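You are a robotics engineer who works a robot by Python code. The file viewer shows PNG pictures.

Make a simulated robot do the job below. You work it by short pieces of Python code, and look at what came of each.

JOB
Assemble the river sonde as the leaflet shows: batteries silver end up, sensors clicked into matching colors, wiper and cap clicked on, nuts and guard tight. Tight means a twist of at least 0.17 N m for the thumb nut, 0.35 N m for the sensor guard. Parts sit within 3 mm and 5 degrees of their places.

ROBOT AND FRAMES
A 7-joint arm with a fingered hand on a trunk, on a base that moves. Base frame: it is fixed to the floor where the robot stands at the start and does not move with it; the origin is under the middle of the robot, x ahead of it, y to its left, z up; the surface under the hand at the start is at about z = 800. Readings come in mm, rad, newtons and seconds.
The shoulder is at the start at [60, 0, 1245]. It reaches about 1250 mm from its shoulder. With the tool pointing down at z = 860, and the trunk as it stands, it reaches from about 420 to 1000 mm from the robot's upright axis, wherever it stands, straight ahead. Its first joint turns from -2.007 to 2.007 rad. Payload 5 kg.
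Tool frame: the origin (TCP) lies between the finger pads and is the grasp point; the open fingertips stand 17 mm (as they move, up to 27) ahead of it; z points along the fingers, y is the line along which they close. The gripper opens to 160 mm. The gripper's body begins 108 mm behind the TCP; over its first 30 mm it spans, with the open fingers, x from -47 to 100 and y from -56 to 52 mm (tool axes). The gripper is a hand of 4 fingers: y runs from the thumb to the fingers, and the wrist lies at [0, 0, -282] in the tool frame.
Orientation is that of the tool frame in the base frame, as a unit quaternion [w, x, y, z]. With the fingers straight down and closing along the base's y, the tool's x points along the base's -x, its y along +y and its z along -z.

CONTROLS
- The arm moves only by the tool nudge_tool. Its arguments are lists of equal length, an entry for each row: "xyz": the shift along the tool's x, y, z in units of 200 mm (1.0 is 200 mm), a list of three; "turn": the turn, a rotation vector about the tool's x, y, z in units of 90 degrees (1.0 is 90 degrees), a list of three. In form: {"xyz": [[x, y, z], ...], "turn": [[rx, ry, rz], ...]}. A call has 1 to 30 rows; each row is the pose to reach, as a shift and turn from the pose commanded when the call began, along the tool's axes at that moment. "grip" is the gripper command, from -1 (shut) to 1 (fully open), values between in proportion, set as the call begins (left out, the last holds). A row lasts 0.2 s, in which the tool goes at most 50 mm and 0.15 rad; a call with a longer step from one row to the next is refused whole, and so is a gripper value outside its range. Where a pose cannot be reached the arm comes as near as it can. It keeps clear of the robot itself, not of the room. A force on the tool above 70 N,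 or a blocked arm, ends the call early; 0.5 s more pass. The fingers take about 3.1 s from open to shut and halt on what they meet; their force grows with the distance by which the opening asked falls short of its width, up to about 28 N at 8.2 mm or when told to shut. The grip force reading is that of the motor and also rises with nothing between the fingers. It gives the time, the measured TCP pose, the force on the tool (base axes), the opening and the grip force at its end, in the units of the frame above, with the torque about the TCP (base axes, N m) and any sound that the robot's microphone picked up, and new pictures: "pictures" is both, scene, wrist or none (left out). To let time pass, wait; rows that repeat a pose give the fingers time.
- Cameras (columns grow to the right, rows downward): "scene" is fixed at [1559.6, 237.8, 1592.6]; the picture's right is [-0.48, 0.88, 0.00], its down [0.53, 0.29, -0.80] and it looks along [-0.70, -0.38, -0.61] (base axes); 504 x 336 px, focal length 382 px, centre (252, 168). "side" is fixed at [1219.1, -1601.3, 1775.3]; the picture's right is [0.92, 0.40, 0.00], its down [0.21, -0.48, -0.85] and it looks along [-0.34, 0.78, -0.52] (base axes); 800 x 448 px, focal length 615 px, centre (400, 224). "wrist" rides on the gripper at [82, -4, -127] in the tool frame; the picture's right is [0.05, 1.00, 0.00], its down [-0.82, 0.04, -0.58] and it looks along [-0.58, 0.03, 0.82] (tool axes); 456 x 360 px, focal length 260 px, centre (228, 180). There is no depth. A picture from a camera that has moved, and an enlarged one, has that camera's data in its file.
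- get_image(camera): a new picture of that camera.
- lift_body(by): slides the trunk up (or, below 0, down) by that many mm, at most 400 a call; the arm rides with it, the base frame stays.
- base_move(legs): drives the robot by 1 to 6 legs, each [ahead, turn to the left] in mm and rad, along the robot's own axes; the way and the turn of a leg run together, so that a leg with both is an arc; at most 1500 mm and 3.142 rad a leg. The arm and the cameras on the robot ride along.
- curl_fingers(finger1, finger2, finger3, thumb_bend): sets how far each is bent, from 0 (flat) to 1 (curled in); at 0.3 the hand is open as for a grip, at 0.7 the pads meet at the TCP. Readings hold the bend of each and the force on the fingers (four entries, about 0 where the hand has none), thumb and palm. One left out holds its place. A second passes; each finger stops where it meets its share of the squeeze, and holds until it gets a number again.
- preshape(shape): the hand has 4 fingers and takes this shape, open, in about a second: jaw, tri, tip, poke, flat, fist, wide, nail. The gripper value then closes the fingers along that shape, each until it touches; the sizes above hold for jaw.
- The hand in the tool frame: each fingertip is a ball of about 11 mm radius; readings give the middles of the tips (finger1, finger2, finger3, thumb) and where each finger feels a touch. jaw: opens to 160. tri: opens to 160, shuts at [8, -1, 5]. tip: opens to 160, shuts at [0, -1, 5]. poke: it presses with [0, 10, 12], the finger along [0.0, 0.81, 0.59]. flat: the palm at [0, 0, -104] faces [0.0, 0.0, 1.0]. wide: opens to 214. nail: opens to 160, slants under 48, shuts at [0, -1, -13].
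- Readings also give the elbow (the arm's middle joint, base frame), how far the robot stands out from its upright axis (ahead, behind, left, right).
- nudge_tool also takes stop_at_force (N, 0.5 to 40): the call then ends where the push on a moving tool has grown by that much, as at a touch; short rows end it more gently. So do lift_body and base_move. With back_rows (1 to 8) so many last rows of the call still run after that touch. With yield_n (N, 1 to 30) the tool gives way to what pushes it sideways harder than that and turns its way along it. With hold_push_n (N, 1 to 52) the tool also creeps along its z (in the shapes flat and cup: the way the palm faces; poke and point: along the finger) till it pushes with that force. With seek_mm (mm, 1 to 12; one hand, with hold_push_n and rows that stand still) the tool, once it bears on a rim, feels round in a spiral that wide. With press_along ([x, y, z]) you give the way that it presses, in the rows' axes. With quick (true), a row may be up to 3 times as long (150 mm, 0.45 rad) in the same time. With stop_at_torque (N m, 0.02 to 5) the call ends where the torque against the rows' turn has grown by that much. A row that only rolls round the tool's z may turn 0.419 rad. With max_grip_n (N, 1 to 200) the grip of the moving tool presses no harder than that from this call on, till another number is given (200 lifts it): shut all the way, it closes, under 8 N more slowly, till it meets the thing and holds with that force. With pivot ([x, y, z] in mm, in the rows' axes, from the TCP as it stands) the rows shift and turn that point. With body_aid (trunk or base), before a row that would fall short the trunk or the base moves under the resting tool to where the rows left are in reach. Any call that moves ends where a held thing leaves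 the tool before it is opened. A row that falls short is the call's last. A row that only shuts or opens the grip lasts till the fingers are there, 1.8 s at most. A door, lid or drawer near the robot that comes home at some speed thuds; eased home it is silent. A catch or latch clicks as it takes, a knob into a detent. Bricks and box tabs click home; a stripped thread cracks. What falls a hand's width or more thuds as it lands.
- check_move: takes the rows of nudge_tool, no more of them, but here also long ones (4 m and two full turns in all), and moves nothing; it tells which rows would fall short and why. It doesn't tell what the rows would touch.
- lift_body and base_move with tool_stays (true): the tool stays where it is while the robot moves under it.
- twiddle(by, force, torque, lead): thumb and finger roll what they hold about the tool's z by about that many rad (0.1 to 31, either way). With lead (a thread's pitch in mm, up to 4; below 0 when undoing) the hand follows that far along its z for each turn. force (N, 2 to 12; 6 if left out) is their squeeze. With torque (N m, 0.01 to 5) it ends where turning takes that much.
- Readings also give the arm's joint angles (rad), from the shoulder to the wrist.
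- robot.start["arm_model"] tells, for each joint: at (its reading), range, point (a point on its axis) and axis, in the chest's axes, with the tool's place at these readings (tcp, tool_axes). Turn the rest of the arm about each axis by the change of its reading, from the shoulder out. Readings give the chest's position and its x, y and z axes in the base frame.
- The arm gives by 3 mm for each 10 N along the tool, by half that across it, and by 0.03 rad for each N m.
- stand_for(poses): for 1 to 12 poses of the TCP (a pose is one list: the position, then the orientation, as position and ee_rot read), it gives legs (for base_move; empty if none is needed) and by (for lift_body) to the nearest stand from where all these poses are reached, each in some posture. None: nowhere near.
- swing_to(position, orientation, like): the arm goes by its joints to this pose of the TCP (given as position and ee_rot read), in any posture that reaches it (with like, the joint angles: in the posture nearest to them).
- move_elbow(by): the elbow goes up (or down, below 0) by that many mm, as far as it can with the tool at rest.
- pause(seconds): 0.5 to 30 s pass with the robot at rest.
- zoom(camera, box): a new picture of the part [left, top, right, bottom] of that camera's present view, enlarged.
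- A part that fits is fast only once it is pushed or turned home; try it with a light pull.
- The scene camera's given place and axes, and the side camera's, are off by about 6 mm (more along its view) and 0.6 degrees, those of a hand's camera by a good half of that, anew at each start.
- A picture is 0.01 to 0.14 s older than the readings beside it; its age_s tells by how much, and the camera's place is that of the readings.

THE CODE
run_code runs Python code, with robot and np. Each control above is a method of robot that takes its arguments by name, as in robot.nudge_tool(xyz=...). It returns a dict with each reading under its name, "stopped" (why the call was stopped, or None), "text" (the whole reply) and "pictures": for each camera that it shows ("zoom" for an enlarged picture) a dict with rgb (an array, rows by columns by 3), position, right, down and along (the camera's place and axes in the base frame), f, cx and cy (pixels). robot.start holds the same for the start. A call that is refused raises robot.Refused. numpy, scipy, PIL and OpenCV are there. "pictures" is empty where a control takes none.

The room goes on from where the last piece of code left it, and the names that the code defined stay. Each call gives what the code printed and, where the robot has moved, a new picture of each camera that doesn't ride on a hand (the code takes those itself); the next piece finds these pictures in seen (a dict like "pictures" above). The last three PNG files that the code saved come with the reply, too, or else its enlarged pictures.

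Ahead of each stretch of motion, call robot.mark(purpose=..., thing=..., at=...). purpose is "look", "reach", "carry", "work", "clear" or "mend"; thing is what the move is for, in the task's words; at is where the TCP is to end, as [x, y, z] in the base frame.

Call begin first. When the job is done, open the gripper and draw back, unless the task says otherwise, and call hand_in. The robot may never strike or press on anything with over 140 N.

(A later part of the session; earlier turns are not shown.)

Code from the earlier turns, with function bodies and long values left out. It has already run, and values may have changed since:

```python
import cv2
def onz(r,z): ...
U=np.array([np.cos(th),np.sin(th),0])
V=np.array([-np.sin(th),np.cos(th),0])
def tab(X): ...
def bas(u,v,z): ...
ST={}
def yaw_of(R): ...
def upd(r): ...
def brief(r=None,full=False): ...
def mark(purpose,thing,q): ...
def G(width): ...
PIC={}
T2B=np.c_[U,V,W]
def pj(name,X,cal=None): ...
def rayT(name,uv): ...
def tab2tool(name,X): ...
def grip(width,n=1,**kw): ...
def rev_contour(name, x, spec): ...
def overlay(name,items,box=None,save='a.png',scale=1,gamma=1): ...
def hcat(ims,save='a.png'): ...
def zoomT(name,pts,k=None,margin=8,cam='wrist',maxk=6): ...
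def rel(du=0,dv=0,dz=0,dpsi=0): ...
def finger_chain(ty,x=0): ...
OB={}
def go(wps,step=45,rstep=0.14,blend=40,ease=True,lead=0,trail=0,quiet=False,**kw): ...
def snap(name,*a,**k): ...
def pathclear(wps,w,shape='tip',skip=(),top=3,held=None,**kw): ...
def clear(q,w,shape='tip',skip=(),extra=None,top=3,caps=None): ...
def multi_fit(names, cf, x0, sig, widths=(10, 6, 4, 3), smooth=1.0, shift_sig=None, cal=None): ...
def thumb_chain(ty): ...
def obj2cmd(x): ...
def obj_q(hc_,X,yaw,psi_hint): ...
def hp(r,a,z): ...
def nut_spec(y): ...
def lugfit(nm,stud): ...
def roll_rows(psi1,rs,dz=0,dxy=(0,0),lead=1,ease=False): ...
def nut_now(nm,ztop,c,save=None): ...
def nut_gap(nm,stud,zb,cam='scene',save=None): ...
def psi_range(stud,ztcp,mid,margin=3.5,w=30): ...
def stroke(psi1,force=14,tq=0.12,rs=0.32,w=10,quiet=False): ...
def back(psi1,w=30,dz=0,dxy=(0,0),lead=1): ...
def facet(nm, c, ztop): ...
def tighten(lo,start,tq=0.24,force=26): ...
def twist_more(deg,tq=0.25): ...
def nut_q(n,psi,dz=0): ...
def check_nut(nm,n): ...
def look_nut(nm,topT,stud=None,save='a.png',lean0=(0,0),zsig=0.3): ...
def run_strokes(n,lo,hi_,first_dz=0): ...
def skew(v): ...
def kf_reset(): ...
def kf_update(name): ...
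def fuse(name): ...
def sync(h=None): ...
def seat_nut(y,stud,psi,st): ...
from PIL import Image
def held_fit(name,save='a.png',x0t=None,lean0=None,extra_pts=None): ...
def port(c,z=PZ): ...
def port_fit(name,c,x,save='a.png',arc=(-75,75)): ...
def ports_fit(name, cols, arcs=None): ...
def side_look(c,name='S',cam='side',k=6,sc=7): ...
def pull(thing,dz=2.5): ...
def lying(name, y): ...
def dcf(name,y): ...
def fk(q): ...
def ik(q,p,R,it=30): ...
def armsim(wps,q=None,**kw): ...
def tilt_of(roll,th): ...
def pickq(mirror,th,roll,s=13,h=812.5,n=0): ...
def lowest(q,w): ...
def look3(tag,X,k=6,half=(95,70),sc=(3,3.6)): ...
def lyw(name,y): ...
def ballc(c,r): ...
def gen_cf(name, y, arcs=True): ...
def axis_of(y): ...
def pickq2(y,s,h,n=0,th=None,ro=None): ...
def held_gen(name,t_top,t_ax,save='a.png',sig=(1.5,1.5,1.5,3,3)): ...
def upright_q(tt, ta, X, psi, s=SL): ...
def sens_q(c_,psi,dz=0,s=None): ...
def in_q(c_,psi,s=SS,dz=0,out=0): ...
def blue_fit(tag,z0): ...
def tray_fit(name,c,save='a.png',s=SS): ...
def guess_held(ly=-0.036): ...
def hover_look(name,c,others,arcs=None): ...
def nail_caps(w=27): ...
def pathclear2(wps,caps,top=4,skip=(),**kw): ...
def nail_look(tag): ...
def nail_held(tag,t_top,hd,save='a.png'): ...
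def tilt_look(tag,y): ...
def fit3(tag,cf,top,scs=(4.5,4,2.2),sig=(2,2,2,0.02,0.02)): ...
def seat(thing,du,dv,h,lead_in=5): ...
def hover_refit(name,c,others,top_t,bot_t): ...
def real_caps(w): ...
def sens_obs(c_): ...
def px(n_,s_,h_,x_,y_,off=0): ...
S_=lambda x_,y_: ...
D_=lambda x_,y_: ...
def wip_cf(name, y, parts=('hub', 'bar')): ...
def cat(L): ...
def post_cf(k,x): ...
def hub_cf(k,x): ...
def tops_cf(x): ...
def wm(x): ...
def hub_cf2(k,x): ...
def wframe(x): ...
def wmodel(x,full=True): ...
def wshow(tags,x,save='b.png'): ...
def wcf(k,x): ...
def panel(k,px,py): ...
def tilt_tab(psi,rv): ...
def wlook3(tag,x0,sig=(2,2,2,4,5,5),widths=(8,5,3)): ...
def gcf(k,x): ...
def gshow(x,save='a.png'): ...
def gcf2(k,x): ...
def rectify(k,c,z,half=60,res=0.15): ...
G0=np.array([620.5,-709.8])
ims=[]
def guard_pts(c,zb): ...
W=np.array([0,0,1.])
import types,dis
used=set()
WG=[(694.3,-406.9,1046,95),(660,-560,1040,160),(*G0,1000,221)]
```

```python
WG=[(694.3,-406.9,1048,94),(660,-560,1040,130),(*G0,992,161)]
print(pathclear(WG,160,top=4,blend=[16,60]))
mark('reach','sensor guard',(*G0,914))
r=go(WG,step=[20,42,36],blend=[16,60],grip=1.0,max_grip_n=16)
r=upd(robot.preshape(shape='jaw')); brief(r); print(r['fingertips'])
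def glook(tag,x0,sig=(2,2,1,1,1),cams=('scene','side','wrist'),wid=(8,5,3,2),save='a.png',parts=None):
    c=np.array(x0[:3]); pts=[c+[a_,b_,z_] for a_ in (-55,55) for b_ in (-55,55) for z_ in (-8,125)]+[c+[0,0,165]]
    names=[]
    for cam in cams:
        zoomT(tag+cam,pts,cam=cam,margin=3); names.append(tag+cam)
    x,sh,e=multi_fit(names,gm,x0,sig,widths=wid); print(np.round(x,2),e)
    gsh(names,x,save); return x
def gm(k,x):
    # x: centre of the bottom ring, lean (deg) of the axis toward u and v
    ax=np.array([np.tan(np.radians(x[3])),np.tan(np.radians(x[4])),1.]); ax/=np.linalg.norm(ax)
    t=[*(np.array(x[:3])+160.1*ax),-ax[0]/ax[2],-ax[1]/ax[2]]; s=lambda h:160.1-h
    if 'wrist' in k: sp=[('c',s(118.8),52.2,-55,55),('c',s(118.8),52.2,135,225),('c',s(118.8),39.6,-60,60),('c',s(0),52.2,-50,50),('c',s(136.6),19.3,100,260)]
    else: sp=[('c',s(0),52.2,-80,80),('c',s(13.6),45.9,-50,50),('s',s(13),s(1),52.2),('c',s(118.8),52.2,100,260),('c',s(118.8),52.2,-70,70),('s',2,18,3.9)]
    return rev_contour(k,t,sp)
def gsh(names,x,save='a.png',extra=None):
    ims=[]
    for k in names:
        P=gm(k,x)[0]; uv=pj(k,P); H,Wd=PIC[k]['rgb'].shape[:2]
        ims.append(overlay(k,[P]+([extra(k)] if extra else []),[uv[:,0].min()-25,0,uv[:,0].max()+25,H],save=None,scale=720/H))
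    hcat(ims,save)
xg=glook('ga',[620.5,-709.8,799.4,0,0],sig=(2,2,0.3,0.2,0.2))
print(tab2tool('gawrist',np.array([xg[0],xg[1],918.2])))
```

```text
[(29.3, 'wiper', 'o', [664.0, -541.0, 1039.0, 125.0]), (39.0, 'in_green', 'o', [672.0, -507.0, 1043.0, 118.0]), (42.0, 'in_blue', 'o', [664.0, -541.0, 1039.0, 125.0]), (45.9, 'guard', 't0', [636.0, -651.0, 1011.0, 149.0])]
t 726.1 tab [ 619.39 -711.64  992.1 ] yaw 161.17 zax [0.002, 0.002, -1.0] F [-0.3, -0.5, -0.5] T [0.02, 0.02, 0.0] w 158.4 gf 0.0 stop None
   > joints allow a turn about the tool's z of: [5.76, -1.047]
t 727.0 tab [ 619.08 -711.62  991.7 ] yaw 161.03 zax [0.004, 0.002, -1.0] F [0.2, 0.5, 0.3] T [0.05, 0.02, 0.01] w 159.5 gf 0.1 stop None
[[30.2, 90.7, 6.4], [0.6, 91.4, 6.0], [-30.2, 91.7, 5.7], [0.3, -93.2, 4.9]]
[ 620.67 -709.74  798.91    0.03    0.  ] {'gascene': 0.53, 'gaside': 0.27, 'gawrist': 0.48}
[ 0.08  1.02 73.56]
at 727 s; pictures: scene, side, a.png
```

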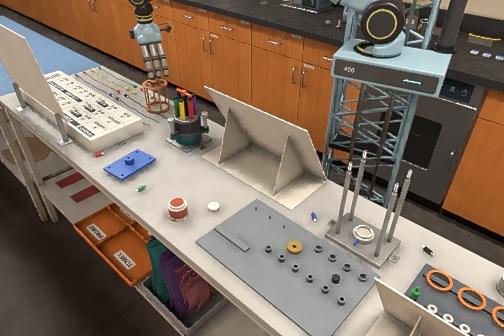

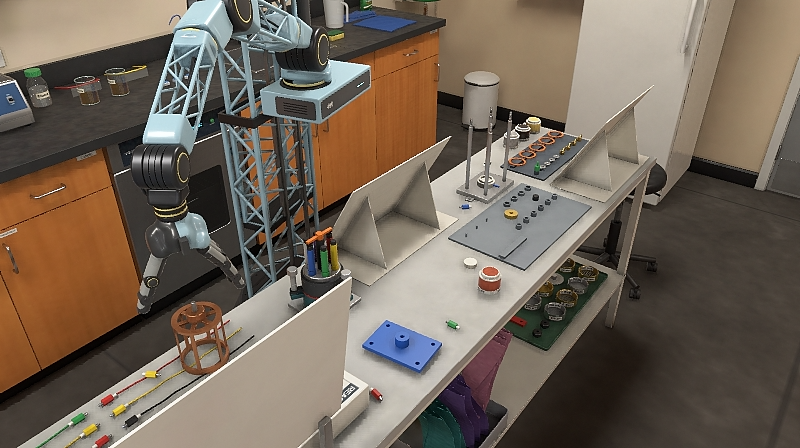

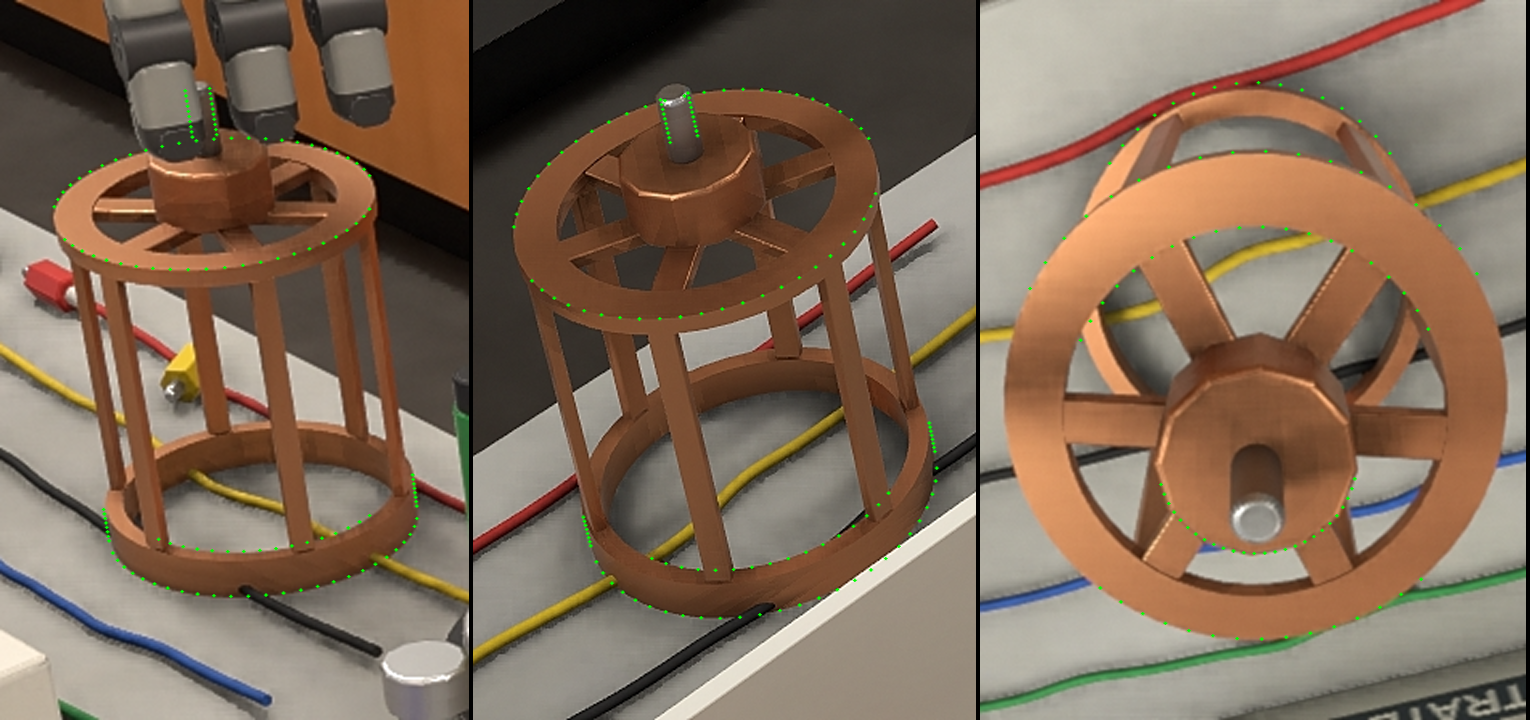

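```python
q=(G0[0]+0.2,G0[1]+0.4,914.5,161)
mark('reach','sensor guard',q)
r=go([q],step=20,grip=G(126))
print(r['fingertips'])
snap('gb'); print(tab2tool('gb',np.array([xg[0],xg[1],918.2])))
r=grip(0,max_grip_n=16); print(r['fingertips'],r['touch'])
xg2=glook('gb',[620.6,-709.8,799.2,0,0],sig=(2,2,1,1,1),cams=('scene','side'))
snap('gb2'); Image.fromarray(cv2.resize(PIC['gb2']['rgb'],None,fx=2,fy=2,interpolation=cv2.INTER_CUBIC)).save('b.png')
```

```text
t 728.5 tab [ 619.9  -708.91  915.  ] yaw 161.03 zax [0.004, 0.002, -1.0] F [0.2, 0.0, -0.1] T [0.01, -0.01, -0.01] w 127.2 gf 0.1 stop None
   > joints allow a turn about the tool's z of: [5.76, -1.047]
[[30.1, 72.7, 7.2], [0.2, 73.8, 6.9], [-29.7, 72.5, 6.9], [-0.6, -74.8, 4.9]]
[-0.12 -0.35 -3.58]
t 730.4 tab [ 619.95 -709.11  914.7 ] yaw 161.03 zax [0.004, 0.002, -1.0] F [-1.0, -0.5, 0.2] T [0.01, -0.05, 0.01] w 90.6 gf 16.4 stop None
   > mean force: [-0.06, 0.0, -0.08]
   > touch: [[26.9, 44.5, 0.1], [0.5, 52.2, 4.8], [-26.7, 46.5, 1.4], [-1.0, -51.9, 1.2]]
   > joints allow a turn about the tool's z of: [5.76, -1.047]
   tips [-0.3, 59.1, 6.2] [-0.4, -61.1, 3.5] [2.7, 3.5, 2.9, 0.0, 10.0, 0.1]
[[29.7, 51.1, 5.8], [-0.3, 59.1, 6.2], [-30.5, 51.5, 6.5], [-0.4, -61.1, 3.5]] [[26.9, 44.5, 0.1], [0.5, 52.2, 4.8], [-26.7, 46.5, 1.4], [-1.0, -51.9, 1.2]]
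[ 619.94 -710.06  798.45    0.01    0.01] {'gbscene': 0.27, 'gbside': 0.23}
at 730 s; pictures: scene, side, a.png, b.png
```

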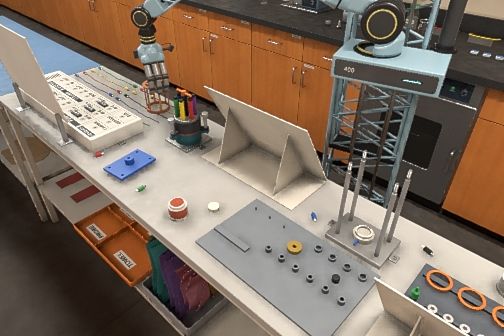

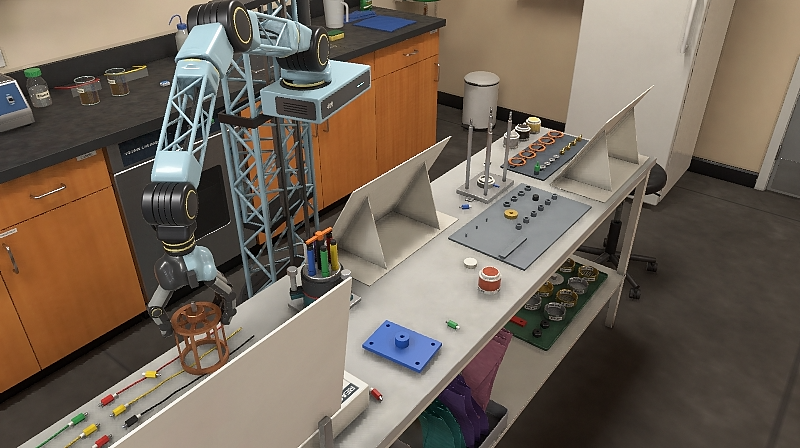

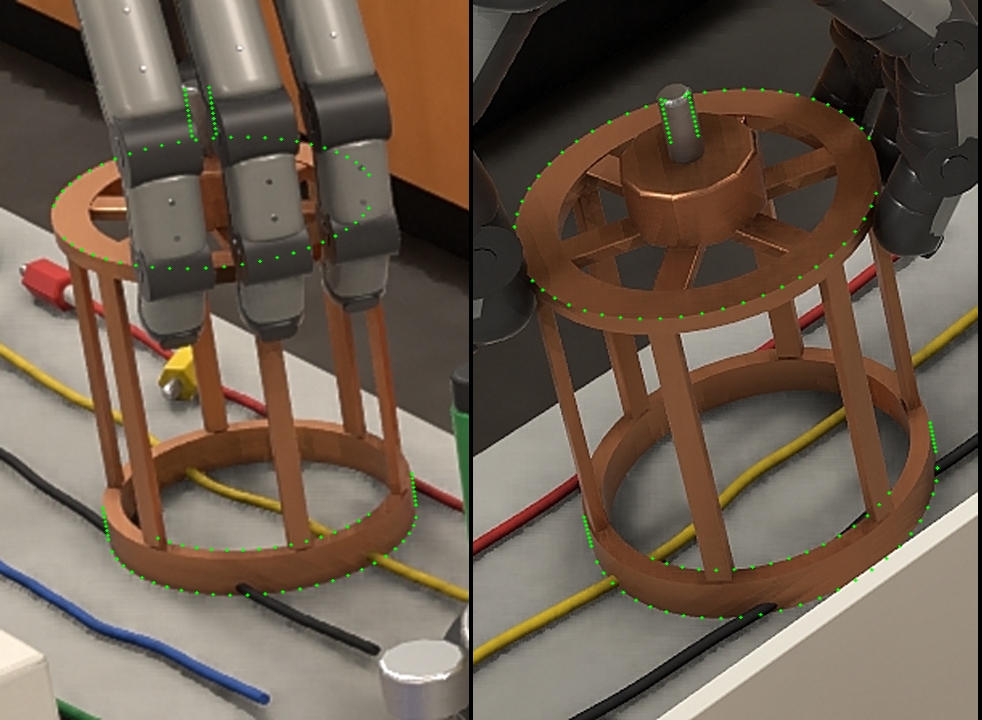

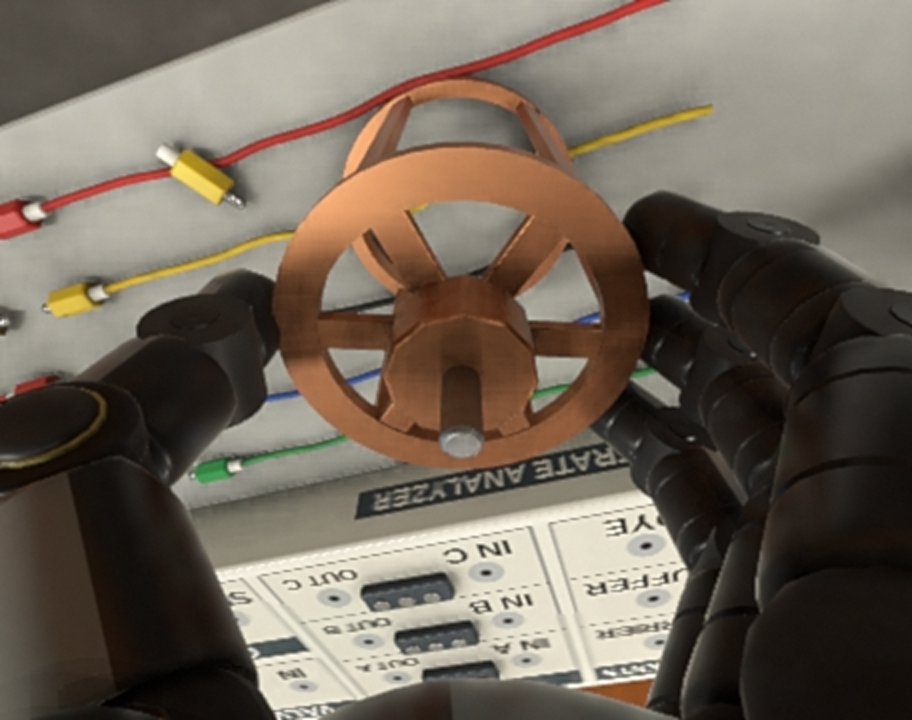

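```python
mark('carry','sensor guard',(694.1,-406.8,1140))
r=go([rel(dz=15)],step=7,trail=3,grip=-1,max_grip_n=22)
print(r['finger forces'],r['fingertips'])
xg3=glook('gc',[620.2,-709.9,813.5,0,0],sig=(2,2,2,1.5,1.5))
print(tab2tool('gcwrist',np.array(xg3[:3])))
```

```text
t 731.9 tab [ 619.09 -709.34  930.3 ] yaw 161.03 zax [0.004, 0.002, -1.0] F [-0.5, 1.0, -3.2] T [0.02, 0.01, -0.01] w 89.4 gf 22.2 stop None
   > mean force: [0.23, -0.2, -2.84]
   > touch: [[25.3, 46.2, 0.7], [0.2, 51.9, 6.3], [-26.6, 46.3, 1.6], [-1.2, -50.8, 0.5]]
   > joints allow a turn about the tool's z of: [5.76, -1.047]
[7.0, 7.9, 7.2, 0.0, 22.6, 0.0] [[31.2, 49.8, 6.3], [-0.3, 59.1, 6.2], [-30.1, 50.8, 6.6], [-0.3, -59.8, 3.9]]
[ 620.72 -709.94  814.3     0.22    0.25] {'gcscene': 0.49, 'gcside': 0.25, 'gcwrist': 0.53}
[ -0.42  -0.41 115.24]
at 732 s; pictures: scene, side, a.png
```

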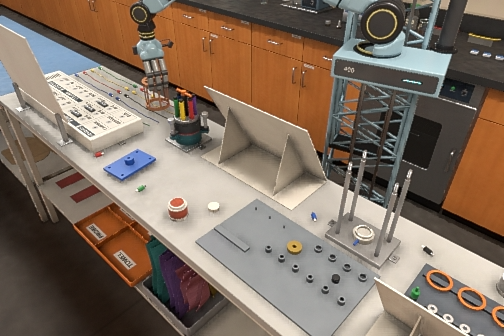

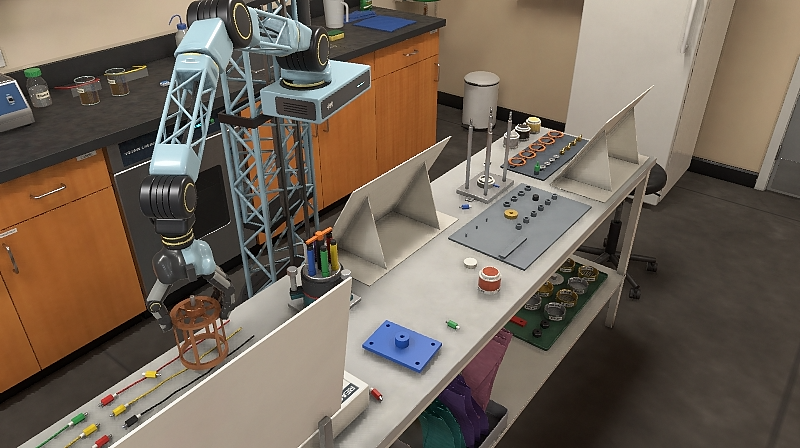

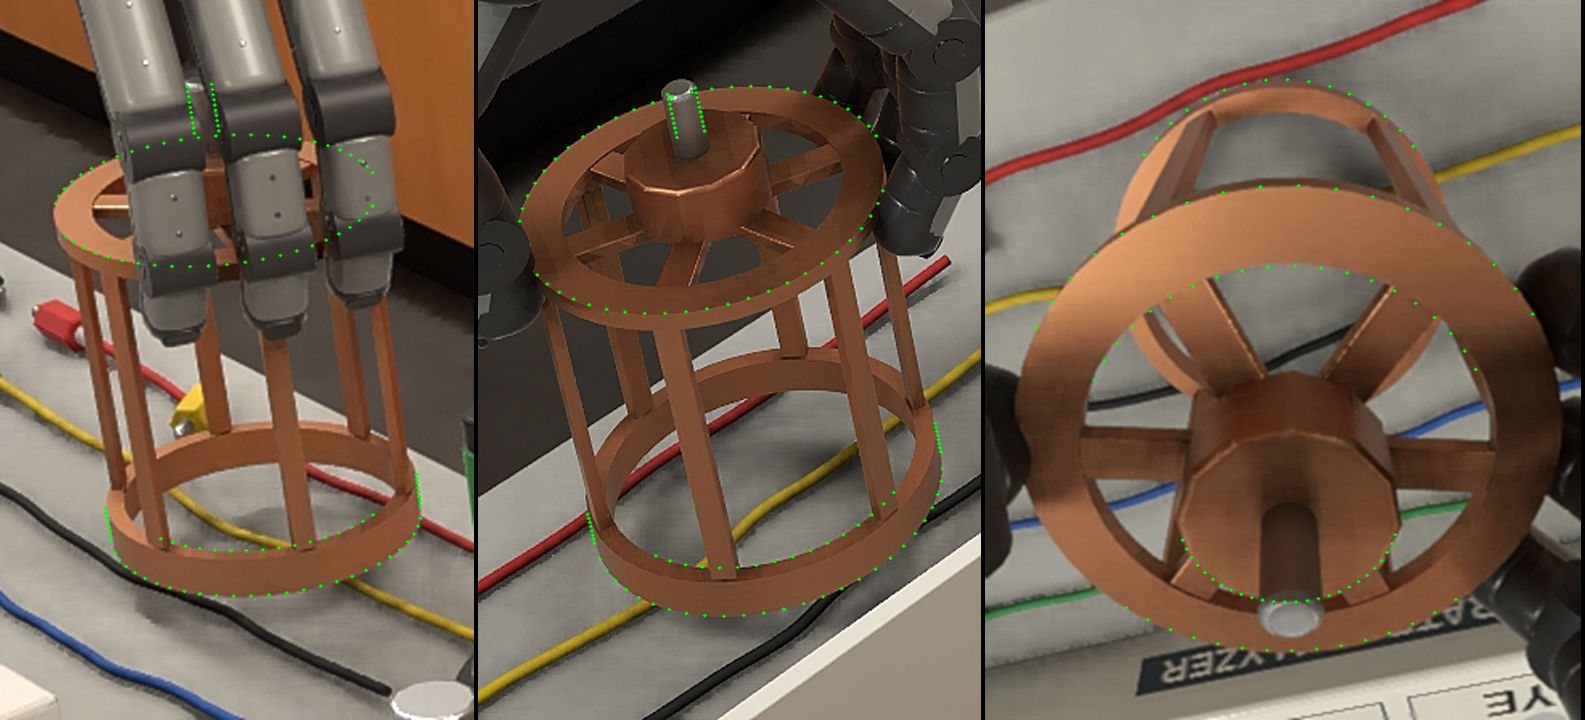

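```python
del OB['guard']
heldG=[((52*np.cos(t)*0.85,52*np.sin(t)*0.85,0),(52*np.cos(t)*0.85,52*np.sin(t)*0.85,108),8) for t in np.radians(np.arange(0,360,15))]
WG=[(625,-695,1060,170),(650,-590,1160,190),(694.1,-406.8,1160,205),(694.1,-406.8,1133,205)]
print(pathclear(WG,100,'jaw',held=heldG,top=5,blend=[60,70,22])); armsim(WG,blend=[60,70,22])
mark('carry','sensor guard',WG[-1])
r=go(WG,step=[32,34,32,12],blend=[60,70,22])
print(r['finger forces'],r['fingertips'])
xg4=glook('gd',[694.1,-406.8,1017.8,0,0],sig=(2,2,2,1.5,1.5))
print(tab2tool('gdwrist',np.array(xg4[:3])))
```

```text
[(15.0, 'wiper', 'held', [694.0, -407.0, 1133.0, 205.0]), (29.6, 'in_blue', 'held', [694.0, -407.0, 1133.0, 205.0]), (29.6, 'in_green', 'held', [694.0, -407.0, 1133.0, 205.0]), (29.6, 'in_purple', 'held', [694.0, -407.0, 1133.0, 205.0]), (43.0, 'post', 'held', [684.0, -450.0, 1160.0, 201.0])]
Traceback (most recent call last):
  File "code240", line 4, in <module>
    print(pathclear(WG,100,'jaw',held=heldG,top=5,blend=[60,70,22])); armsim(WG,blend=[60,70,22])
                                                                      ~~~~~~^^^^^^^^^^^^^^^^^^^^^
  File "code123", line 27, in armsim
    P=OB[n]; a,b=pts[3],pts[5]; d=b-a; t=np.clip((P-a)@d/(d@d),0,1); m=np.linalg.norm(P-a-t[:,None]*d,axis=1).min()
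      ~~^^^
KeyError: 'guard'
at 732 s; pictures: none, as the robot has not moved
```

```python
OB['guard']=np.array([[620.5,-709.8,799.5]])
armsim(WG,blend=[60,70,22])
mark('carry','sensor guard',WG[-1])
r=go(WG,step=[32,34,32,12],blend=[60,70,22])
print(r['finger forces'],r['fingertips'])
xg4=glook('gd',[694.1,-406.8,1017.8,0,0],sig=(2,2,2,1.5,1.5))
print(tab2tool('gdwrist',np.array(xg4[:3])))
```

```text
end q [ 1.33  0.56  0.44  1.7  -0.28  0.95 -2.53] max err 0.0 min margin 0.46 forearm axis to leaf 369 elbow [ 354. -199. 1650.] j6 [ 694. -407. 1415.]
t 735.9 tab [ 692.92 -406.1  1132.6 ] yaw -155.02 zax [0.002, 0.001, -1.0] F [-0.1, -0.5, -2.5] T [0.03, 0.0, -0.02] w 89.0 gf 21.9 stop None
   > touch: [[25.6, 46.3, 1.1], [0.4, 52.3, 5.8], [-26.1, 46.4, 0.9], [-1.4, -51.6, 0.3]]
   > joints allow a turn about the tool's z of: [6.283, -1.047]
[7.1, 8.0, 7.7, 0.1, 22.1, 0.1] [[31.2, 49.8, 6.3], [-0.3, 59.1, 6.2], [-30.1, 50.8, 6.6], [-0.3, -59.8, 3.9]]
[ 694.76 -406.08 1018.03   -0.01    0.18] {'gdscene': 0.25, 'gdside': 0.28, 'gdwrist': 0.44}
[ -0.95  -0.02 114.74]
at 736 s; pictures: scene, side, a.png
```

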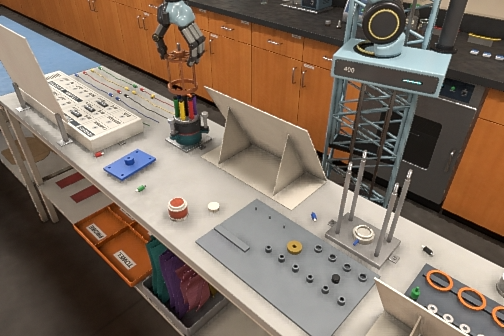

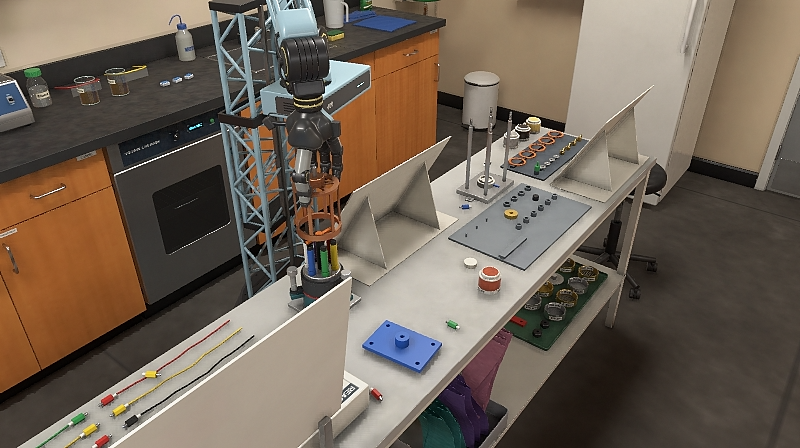

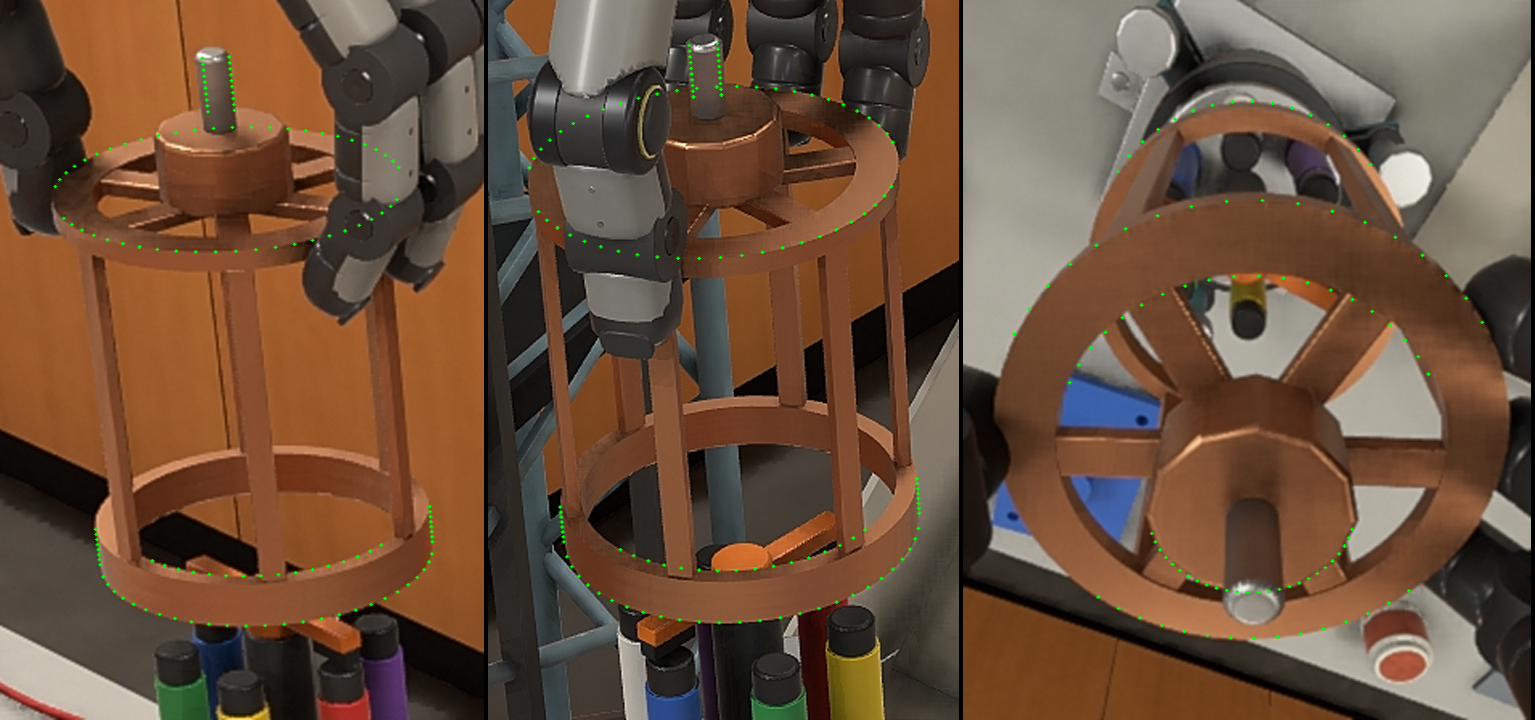

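```python
def collar_cf(k,x):
    u,v,zt,rc,zb,rb=x
    return cat([rev_contour(k,[u,v,zt,0,0],[('c',0,rc,-85,85),('s',2,8,rc)]),rev_contour(k,[u,v,zb,0,0],[('c',0,rb,-85,85),('s',2,14,rb)])])
Cc=np.array([694.1,-406.8,905])
for cam in ('scene','side'): zoomT('col'+cam,[Cc+[a_,b_,z_] for a_ in (-52,52) for b_ in (-52,52) for z_ in (-22,15)],cam=cam,margin=2)
xc,sh,e=multi_fit(['colscene','colside'],collar_cf,[694.1,-406.8,908,45,898,52],[2,2,2,1,2,1],widths=(8,5,3,2)); print(xc,e)
hcat([overlay('colscene',[collar_cf('colscene',xc)[0]],[110,60,400,290],save=None,scale=2.8),overlay('colside',[collar_cf('colside',xc)[0]],[180,30,620,420],save=None,scale=1.9)],'a.png')
```

```text
[ 693.36 -406.78  909.35   44.98  898.29   51.53] {'colscene': 0.45, 'colside': 0.38}
at 736 s; pictures: a.png
```

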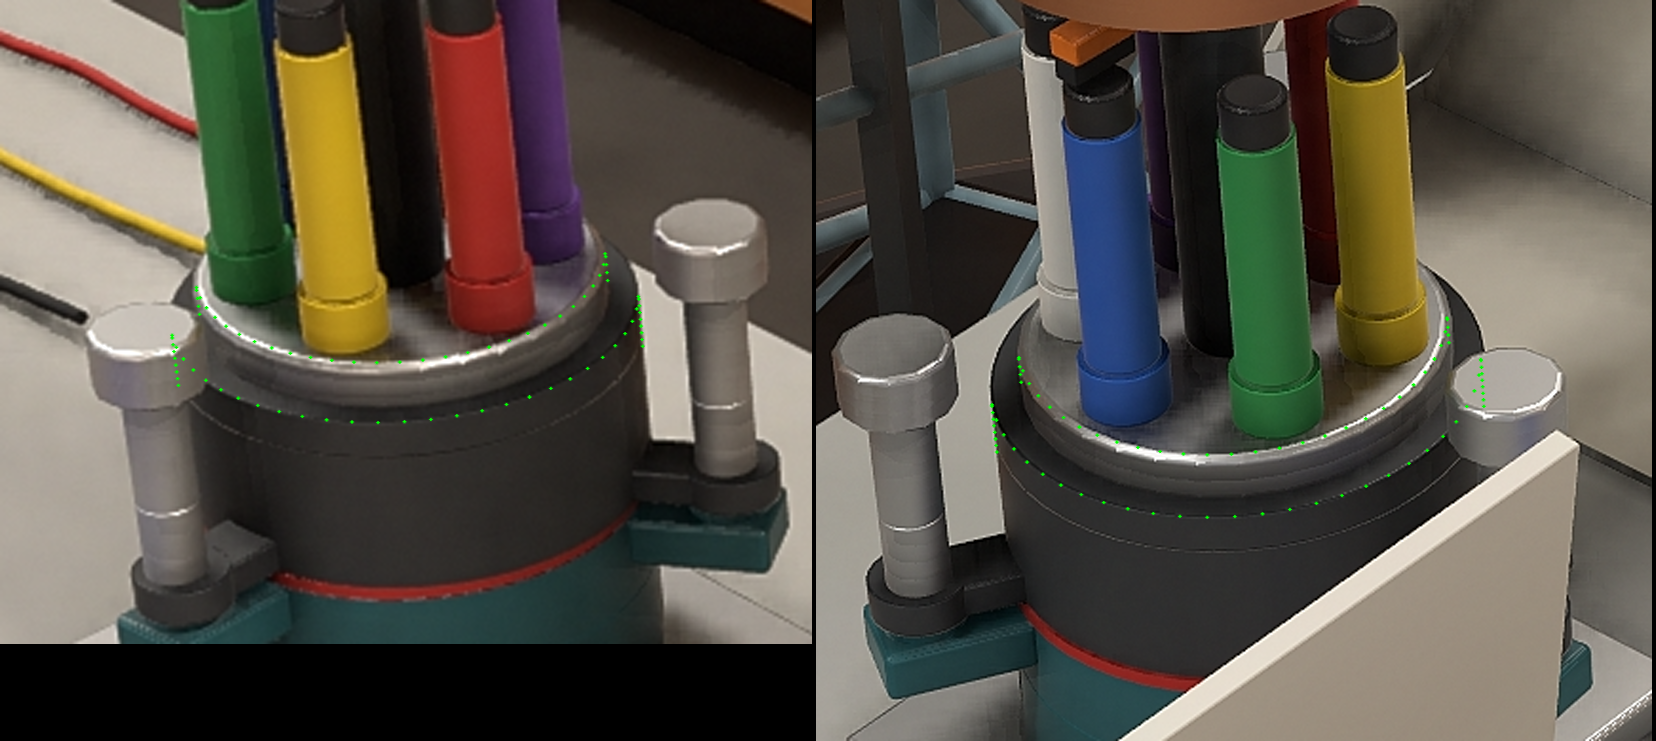

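```python
c=tab(ST['cp'])
mark('carry','sensor guard',(c[0]-0.8,c[1]-0.75,1018))
r=go([rel(-0.8,-0.75,-8),rel(-0.8,-0.75,-103.5)],step=[5,8],blend=1,ease=False,stop_at_force=4)
print(r['finger forces'])
xg5=glook('ge',[694.0,-406.8,914.5,0,0],sig=(2,2,2,1.5,1.5))
print(tab2tool('gewrist',np.array(xg5[:3])))
def ring_look(tag,x0):
    for cam in ('scene','side'): zoomT(tag+cam,[Cc+[a_,b_,z_] for a_ in (-52,52) for b_ in (-52,52) for z_ in (-22,15)],cam=cam,margin=2)
    def rc(k,x): return rev_contour(k,[x[0],x[1],x[2]+13.6,0,0],[('c',13.6,52.2,-60,60),('c',0,52.2,-60,60),('s',1,12.5,52.2,(1,) if 'scene' in k else (-1,))])
    def bc(k,x): return rev_contour(k,[x[0],x[1],x[2],0,0],[('c',0,51.6,-60,60),('s',2,22,51.6,(1,) if 'scene' in k else (-1,))]+([('s',12,22,51.6,(1,))] if 0 else []))
    x,sh,e=multi_fit([tag+'scene',tag+'side'],rc,x0,[2,2,2],widths=(6,4,3,2)); y,sh,e2=multi_fit([tag+'scene',tag+'side'],bc,[693.8,-406.8,898.3],[2,2,1],widths=(5,3,2))
    print('ring',x,e,'body',y,e2,'diff',x-y)
    hcat([overlay(tag+'scene',[rc(tag+'scene',x)[0],bc(tag+'scene',y)[0]],[110,40,400,290],save=None,scale=2.8),overlay(tag+'side',[rc(tag+'side',x)[0],bc(tag+'side',y)[0]],[180,30,620,400],save=None,scale=1.9)],'b.png'); return x,y
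xr,yb=ring_look('gr1',xg5[:3])
```

```text
t 740.5 tab [ 694.89 -406.91 1030.3 ] yaw -155.02 zax [0.002, 0.001, -1.0] F [0.0, 0.1, -3.1] T [-0.01, 0.0, 0.02] w 88.9 gf 21.8 stop None
   > touch: [[25.4, 46.1, 1.4], [-0.1, 52.7, 6.3], [-26.3, 46.2, 1.4], [-0.5, -50.8, 0.7]]
   > joints allow a turn about the tool's z of: [6.283, -1.047]
[7.1, 7.6, 7.8, 0.0, 21.9, 0.0]
[ 694.32 -406.32  914.73    0.07    0.08] {'gescene': 0.5, 'geside': 0.44, 'gewrist': 0.52}
[ -0.66   0.49 114.86]
ring [ 693.9  -406.28  914.59] {'gr1scene': 0.25, 'gr1side': 0.26} body [ 693.14 -406.9   898.4 ] {'gr1scene': 0.26, 'gr1side': 0.36} diff [ 0.77  0.63 16.19]
at 741 s; pictures: scene, side, a.png, b.png
```

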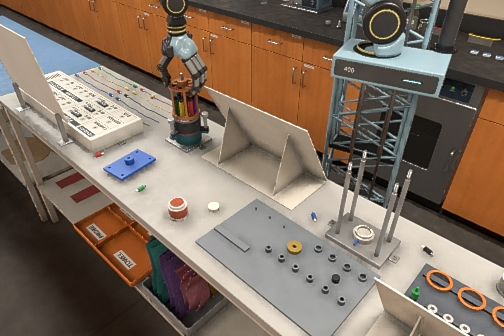

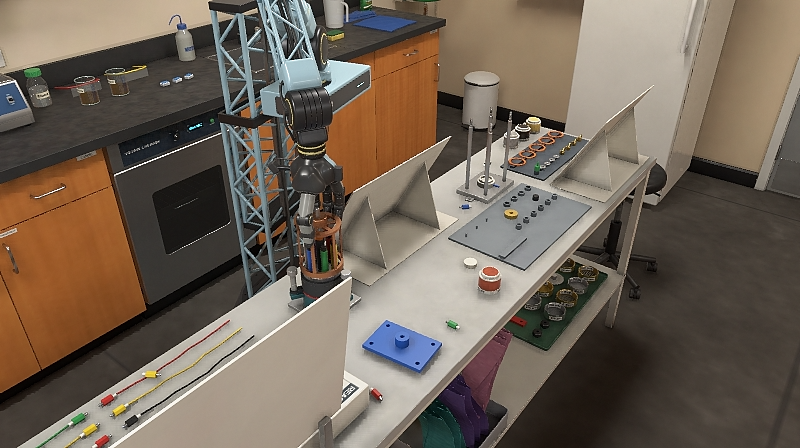

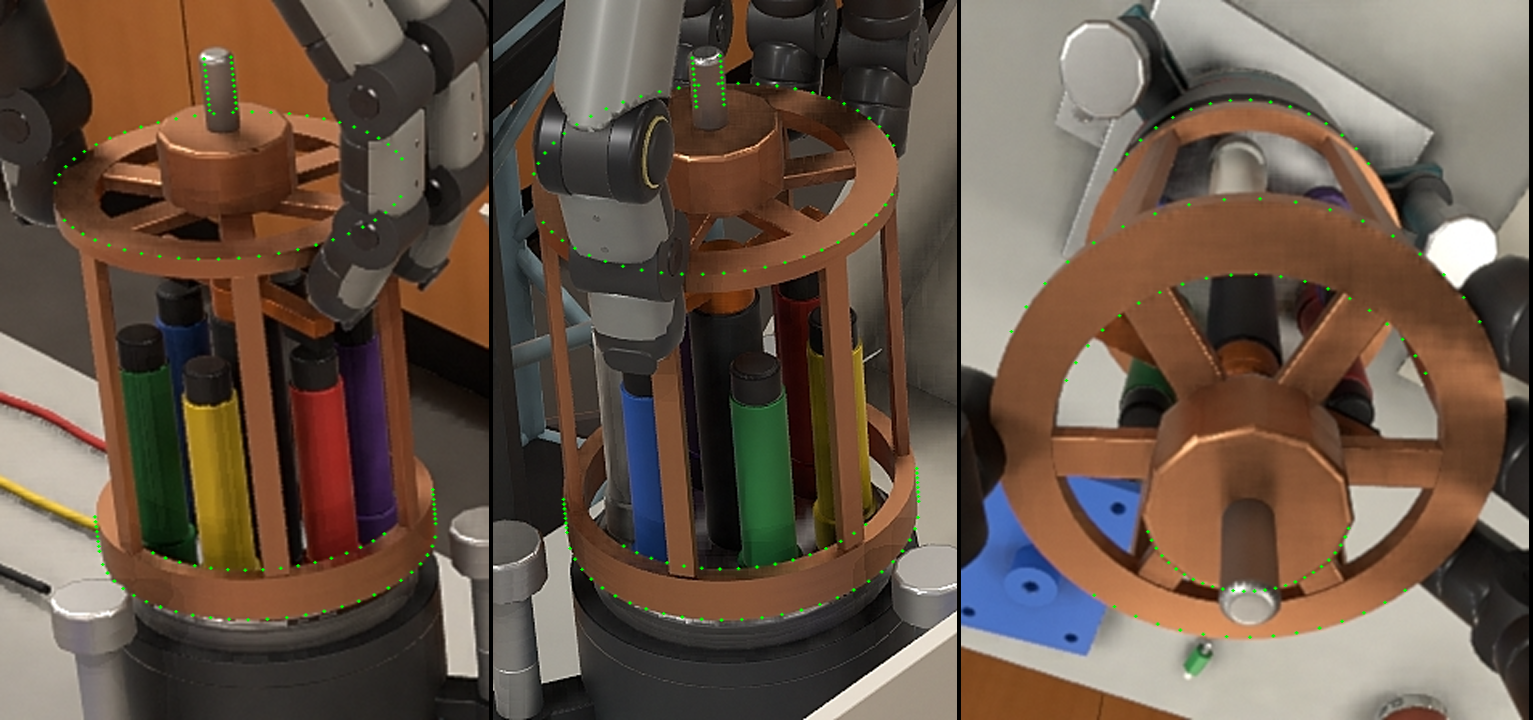

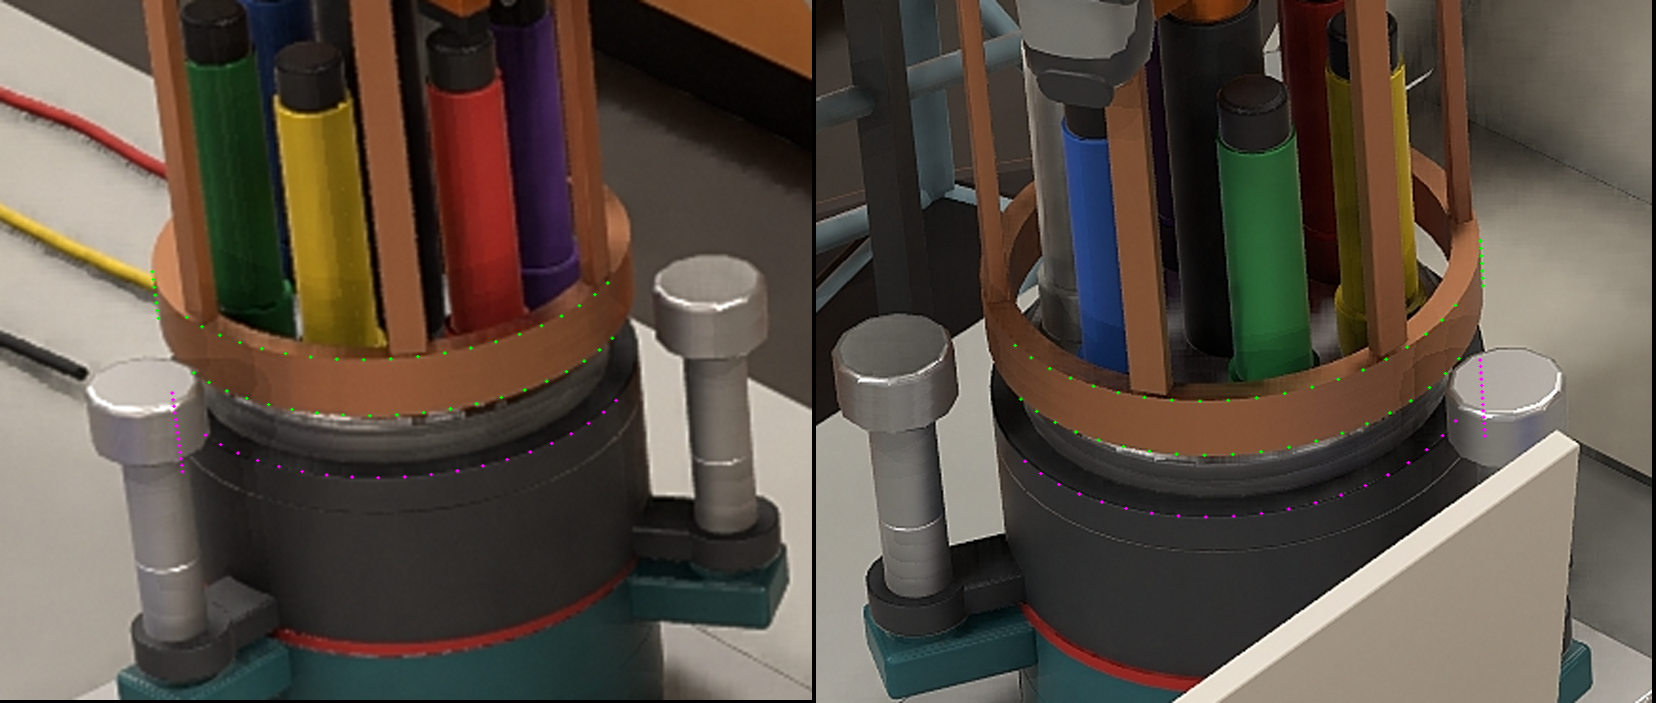

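```python
z0=tab(ST['cp'])[2]
mark('carry','sensor guard',rel(-0.45,-0.55,-11))
r=go([rel(-0.45,-0.55,-3),rel(-0.45,-0.55,-17)],step=[3,2.5],blend=0.5,ease=False,stop_at_force=5)
print(z0-tab(ST['cp'])[2],r['finger forces'])
xr,yb=ring_look('gr2',[693.5,-406.8,914.6-(z0-tab(ST['cp'])[2])+0.7])
```

```text
t 742.4 tab [ 693.27 -407.04 1017.3 ] yaw -155.02 zax [0.002, 0.001, -1.0] F [-0.6, 0.7, -2.2] T [-0.02, -0.04, -0.01] w 88.7 gf 21.3 stop stopped in row 7: the force on the tool changed by as much as was asked; the commanded pose now lies on the row's line, as far along as the tool got
   > touch: [[25.7, 46.9, 0.6], [-0.2, 51.5, 5.9], [-26.0, 46.4, 0.6], [-1.5, -51.4, 0.2]]
   > joints allow a turn about the tool's z of: [6.283, -1.047]
   > stopped in row 7: the force on the tool changed by as much as was asked; the commanded pose now lies on the row's line, as far along as the tool got
12.219457617489866 [7.9, 8.7, 8.3, 0.1, 22.4, 0.1]
ring [ 693.65 -406.7   903.28] {'gr2scene': 0.49, 'gr2side': 0.26} body [ 693.28 -406.85  898.42] {'gr2scene': 0.3, 'gr2side': 0.29} diff [0.37 0.14 4.86]
at 742 s; pictures: scene, side, b.png
```

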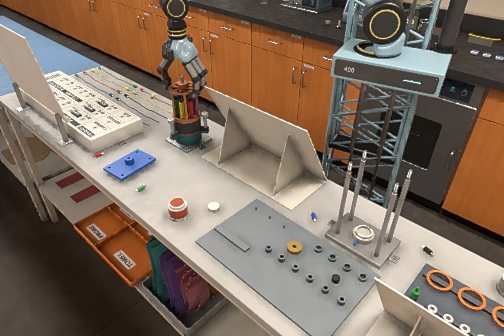

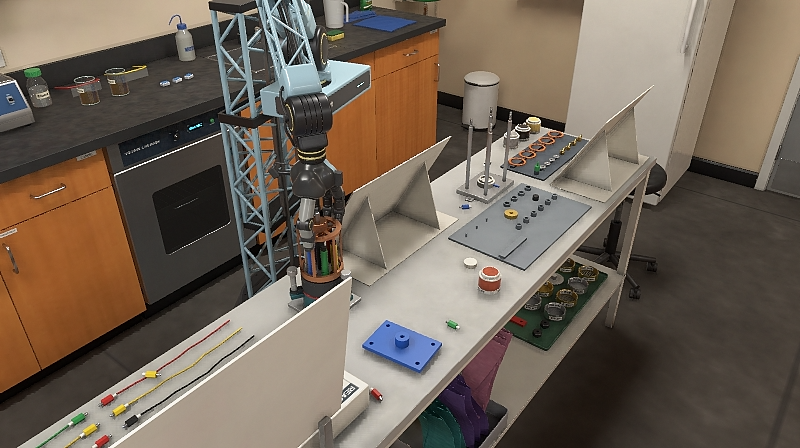

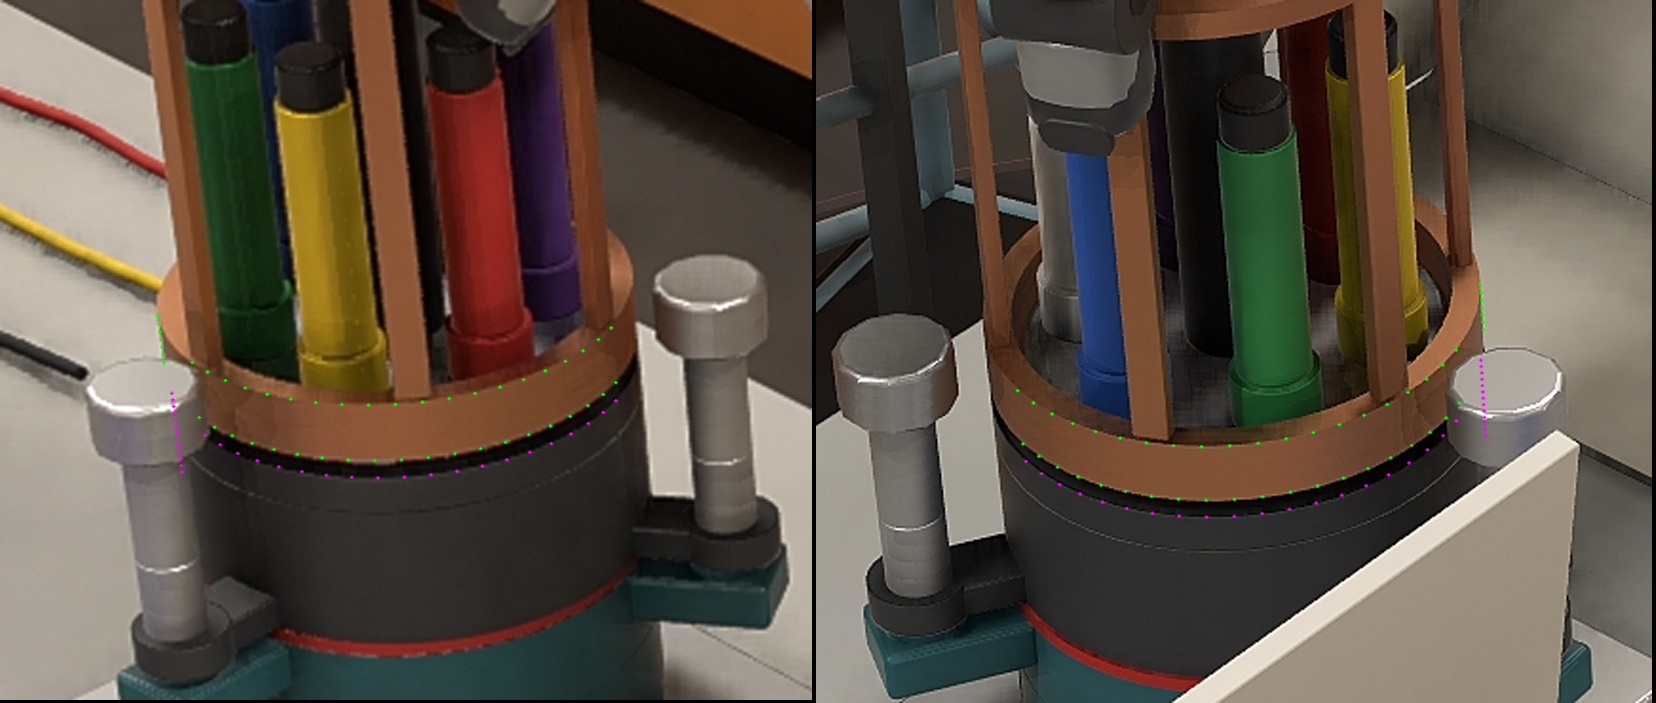

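```python
def gturn(deg,rs,tq,force,push=3,trail=0):
    n=int(np.ceil(np.radians(deg)/rs)); a=list(np.linspace(0,deg,n+1)[1:]/90)+[deg/90]*trail
    p0=ST['psi']; y0=yaw_of(ST['R'])
    kw=dict(hold_push_n=push) if push else {}
    r=upd(robot.nudge_tool(xyz=[[0,0,0]]*len(a),turn=[[0,0,float(x)] for x in a],grip=-1,max_grip_n=force,stop_at_torque=tq,**kw))
    return r,p0
mark('work','sensor guard',rel(dz=-2))
r,p0=gturn(200,0.24,0.2,12)
brief(r); print(r['finger forces'],r['fingertips'])
```

```text
t 746.2 tab [ 694.27 -407.29 1016.4 ] yaw 4.67 zax [0.004, 0.003, -1.0] F [3.1, 4.1, -0.4] T [0.19, -0.07, 0.06] w 88.3 gf 11.8 stop None
   > touch: [[27.4, 44.4, -0.5], [-0.1, 50.2, 5.8], [-24.9, 46.0, -0.2], [-1.2, -52.0, 0.6]]
   > joints allow a turn about the tool's z of: [3.142, -4.538]
[4.1, 4.4, 4.0, 0.1, 14.5, 0.1] [[30.8, 49.0, 5.7], [0.4, 59.3, 5.8], [-29.5, 49.9, 6.2], [0.4, -61.2, 3.9]]
at 746 s; pictures: scene, side
```

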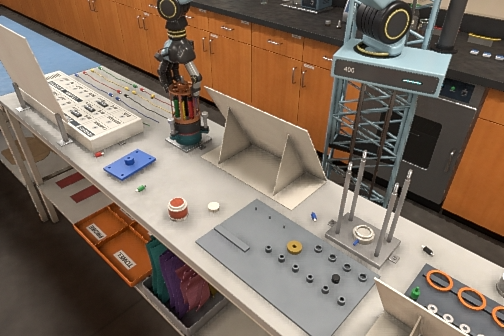

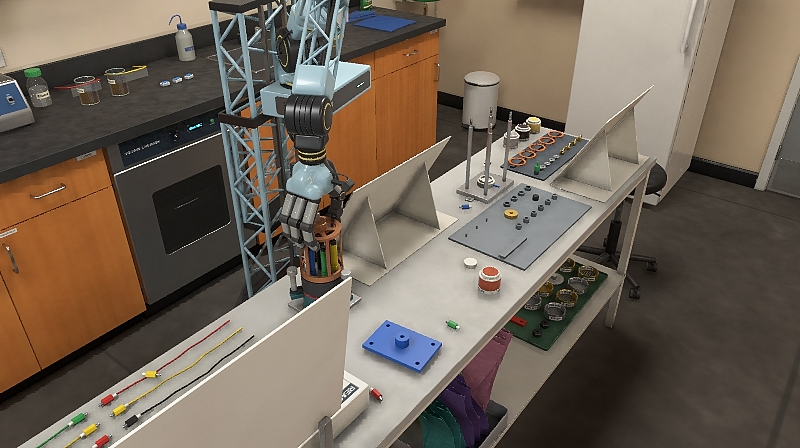

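```python
sync(5)
xr,yb=ring_look('gr3',[693.6,-406.8,901.8])
xg6=glook('gf',[693.8,-406.8,xr[2],0,0],sig=(2,2,2,1.5,1.5))
print(tab2tool('gfwrist',np.array(xg6[:3])+[0,0,115]))
```

```text
ring [ 693.66 -406.7   902.17] {'gr3scene': 0.26, 'gr3side': 0.25} body [ 692.38 -408.47  899.95] {'gr3scene': 0.2, 'gr3side': 1.09} diff [1.28 1.78 2.22]
[ 693.77 -406.81  902.21    0.07   -0.1 ] {'gfscene': 0.46, 'gfside': 0.28, 'gfwrist': 0.4}
[-0.91 -0.32 -1.18]
at 746 s; pictures: b.png, a.png
```

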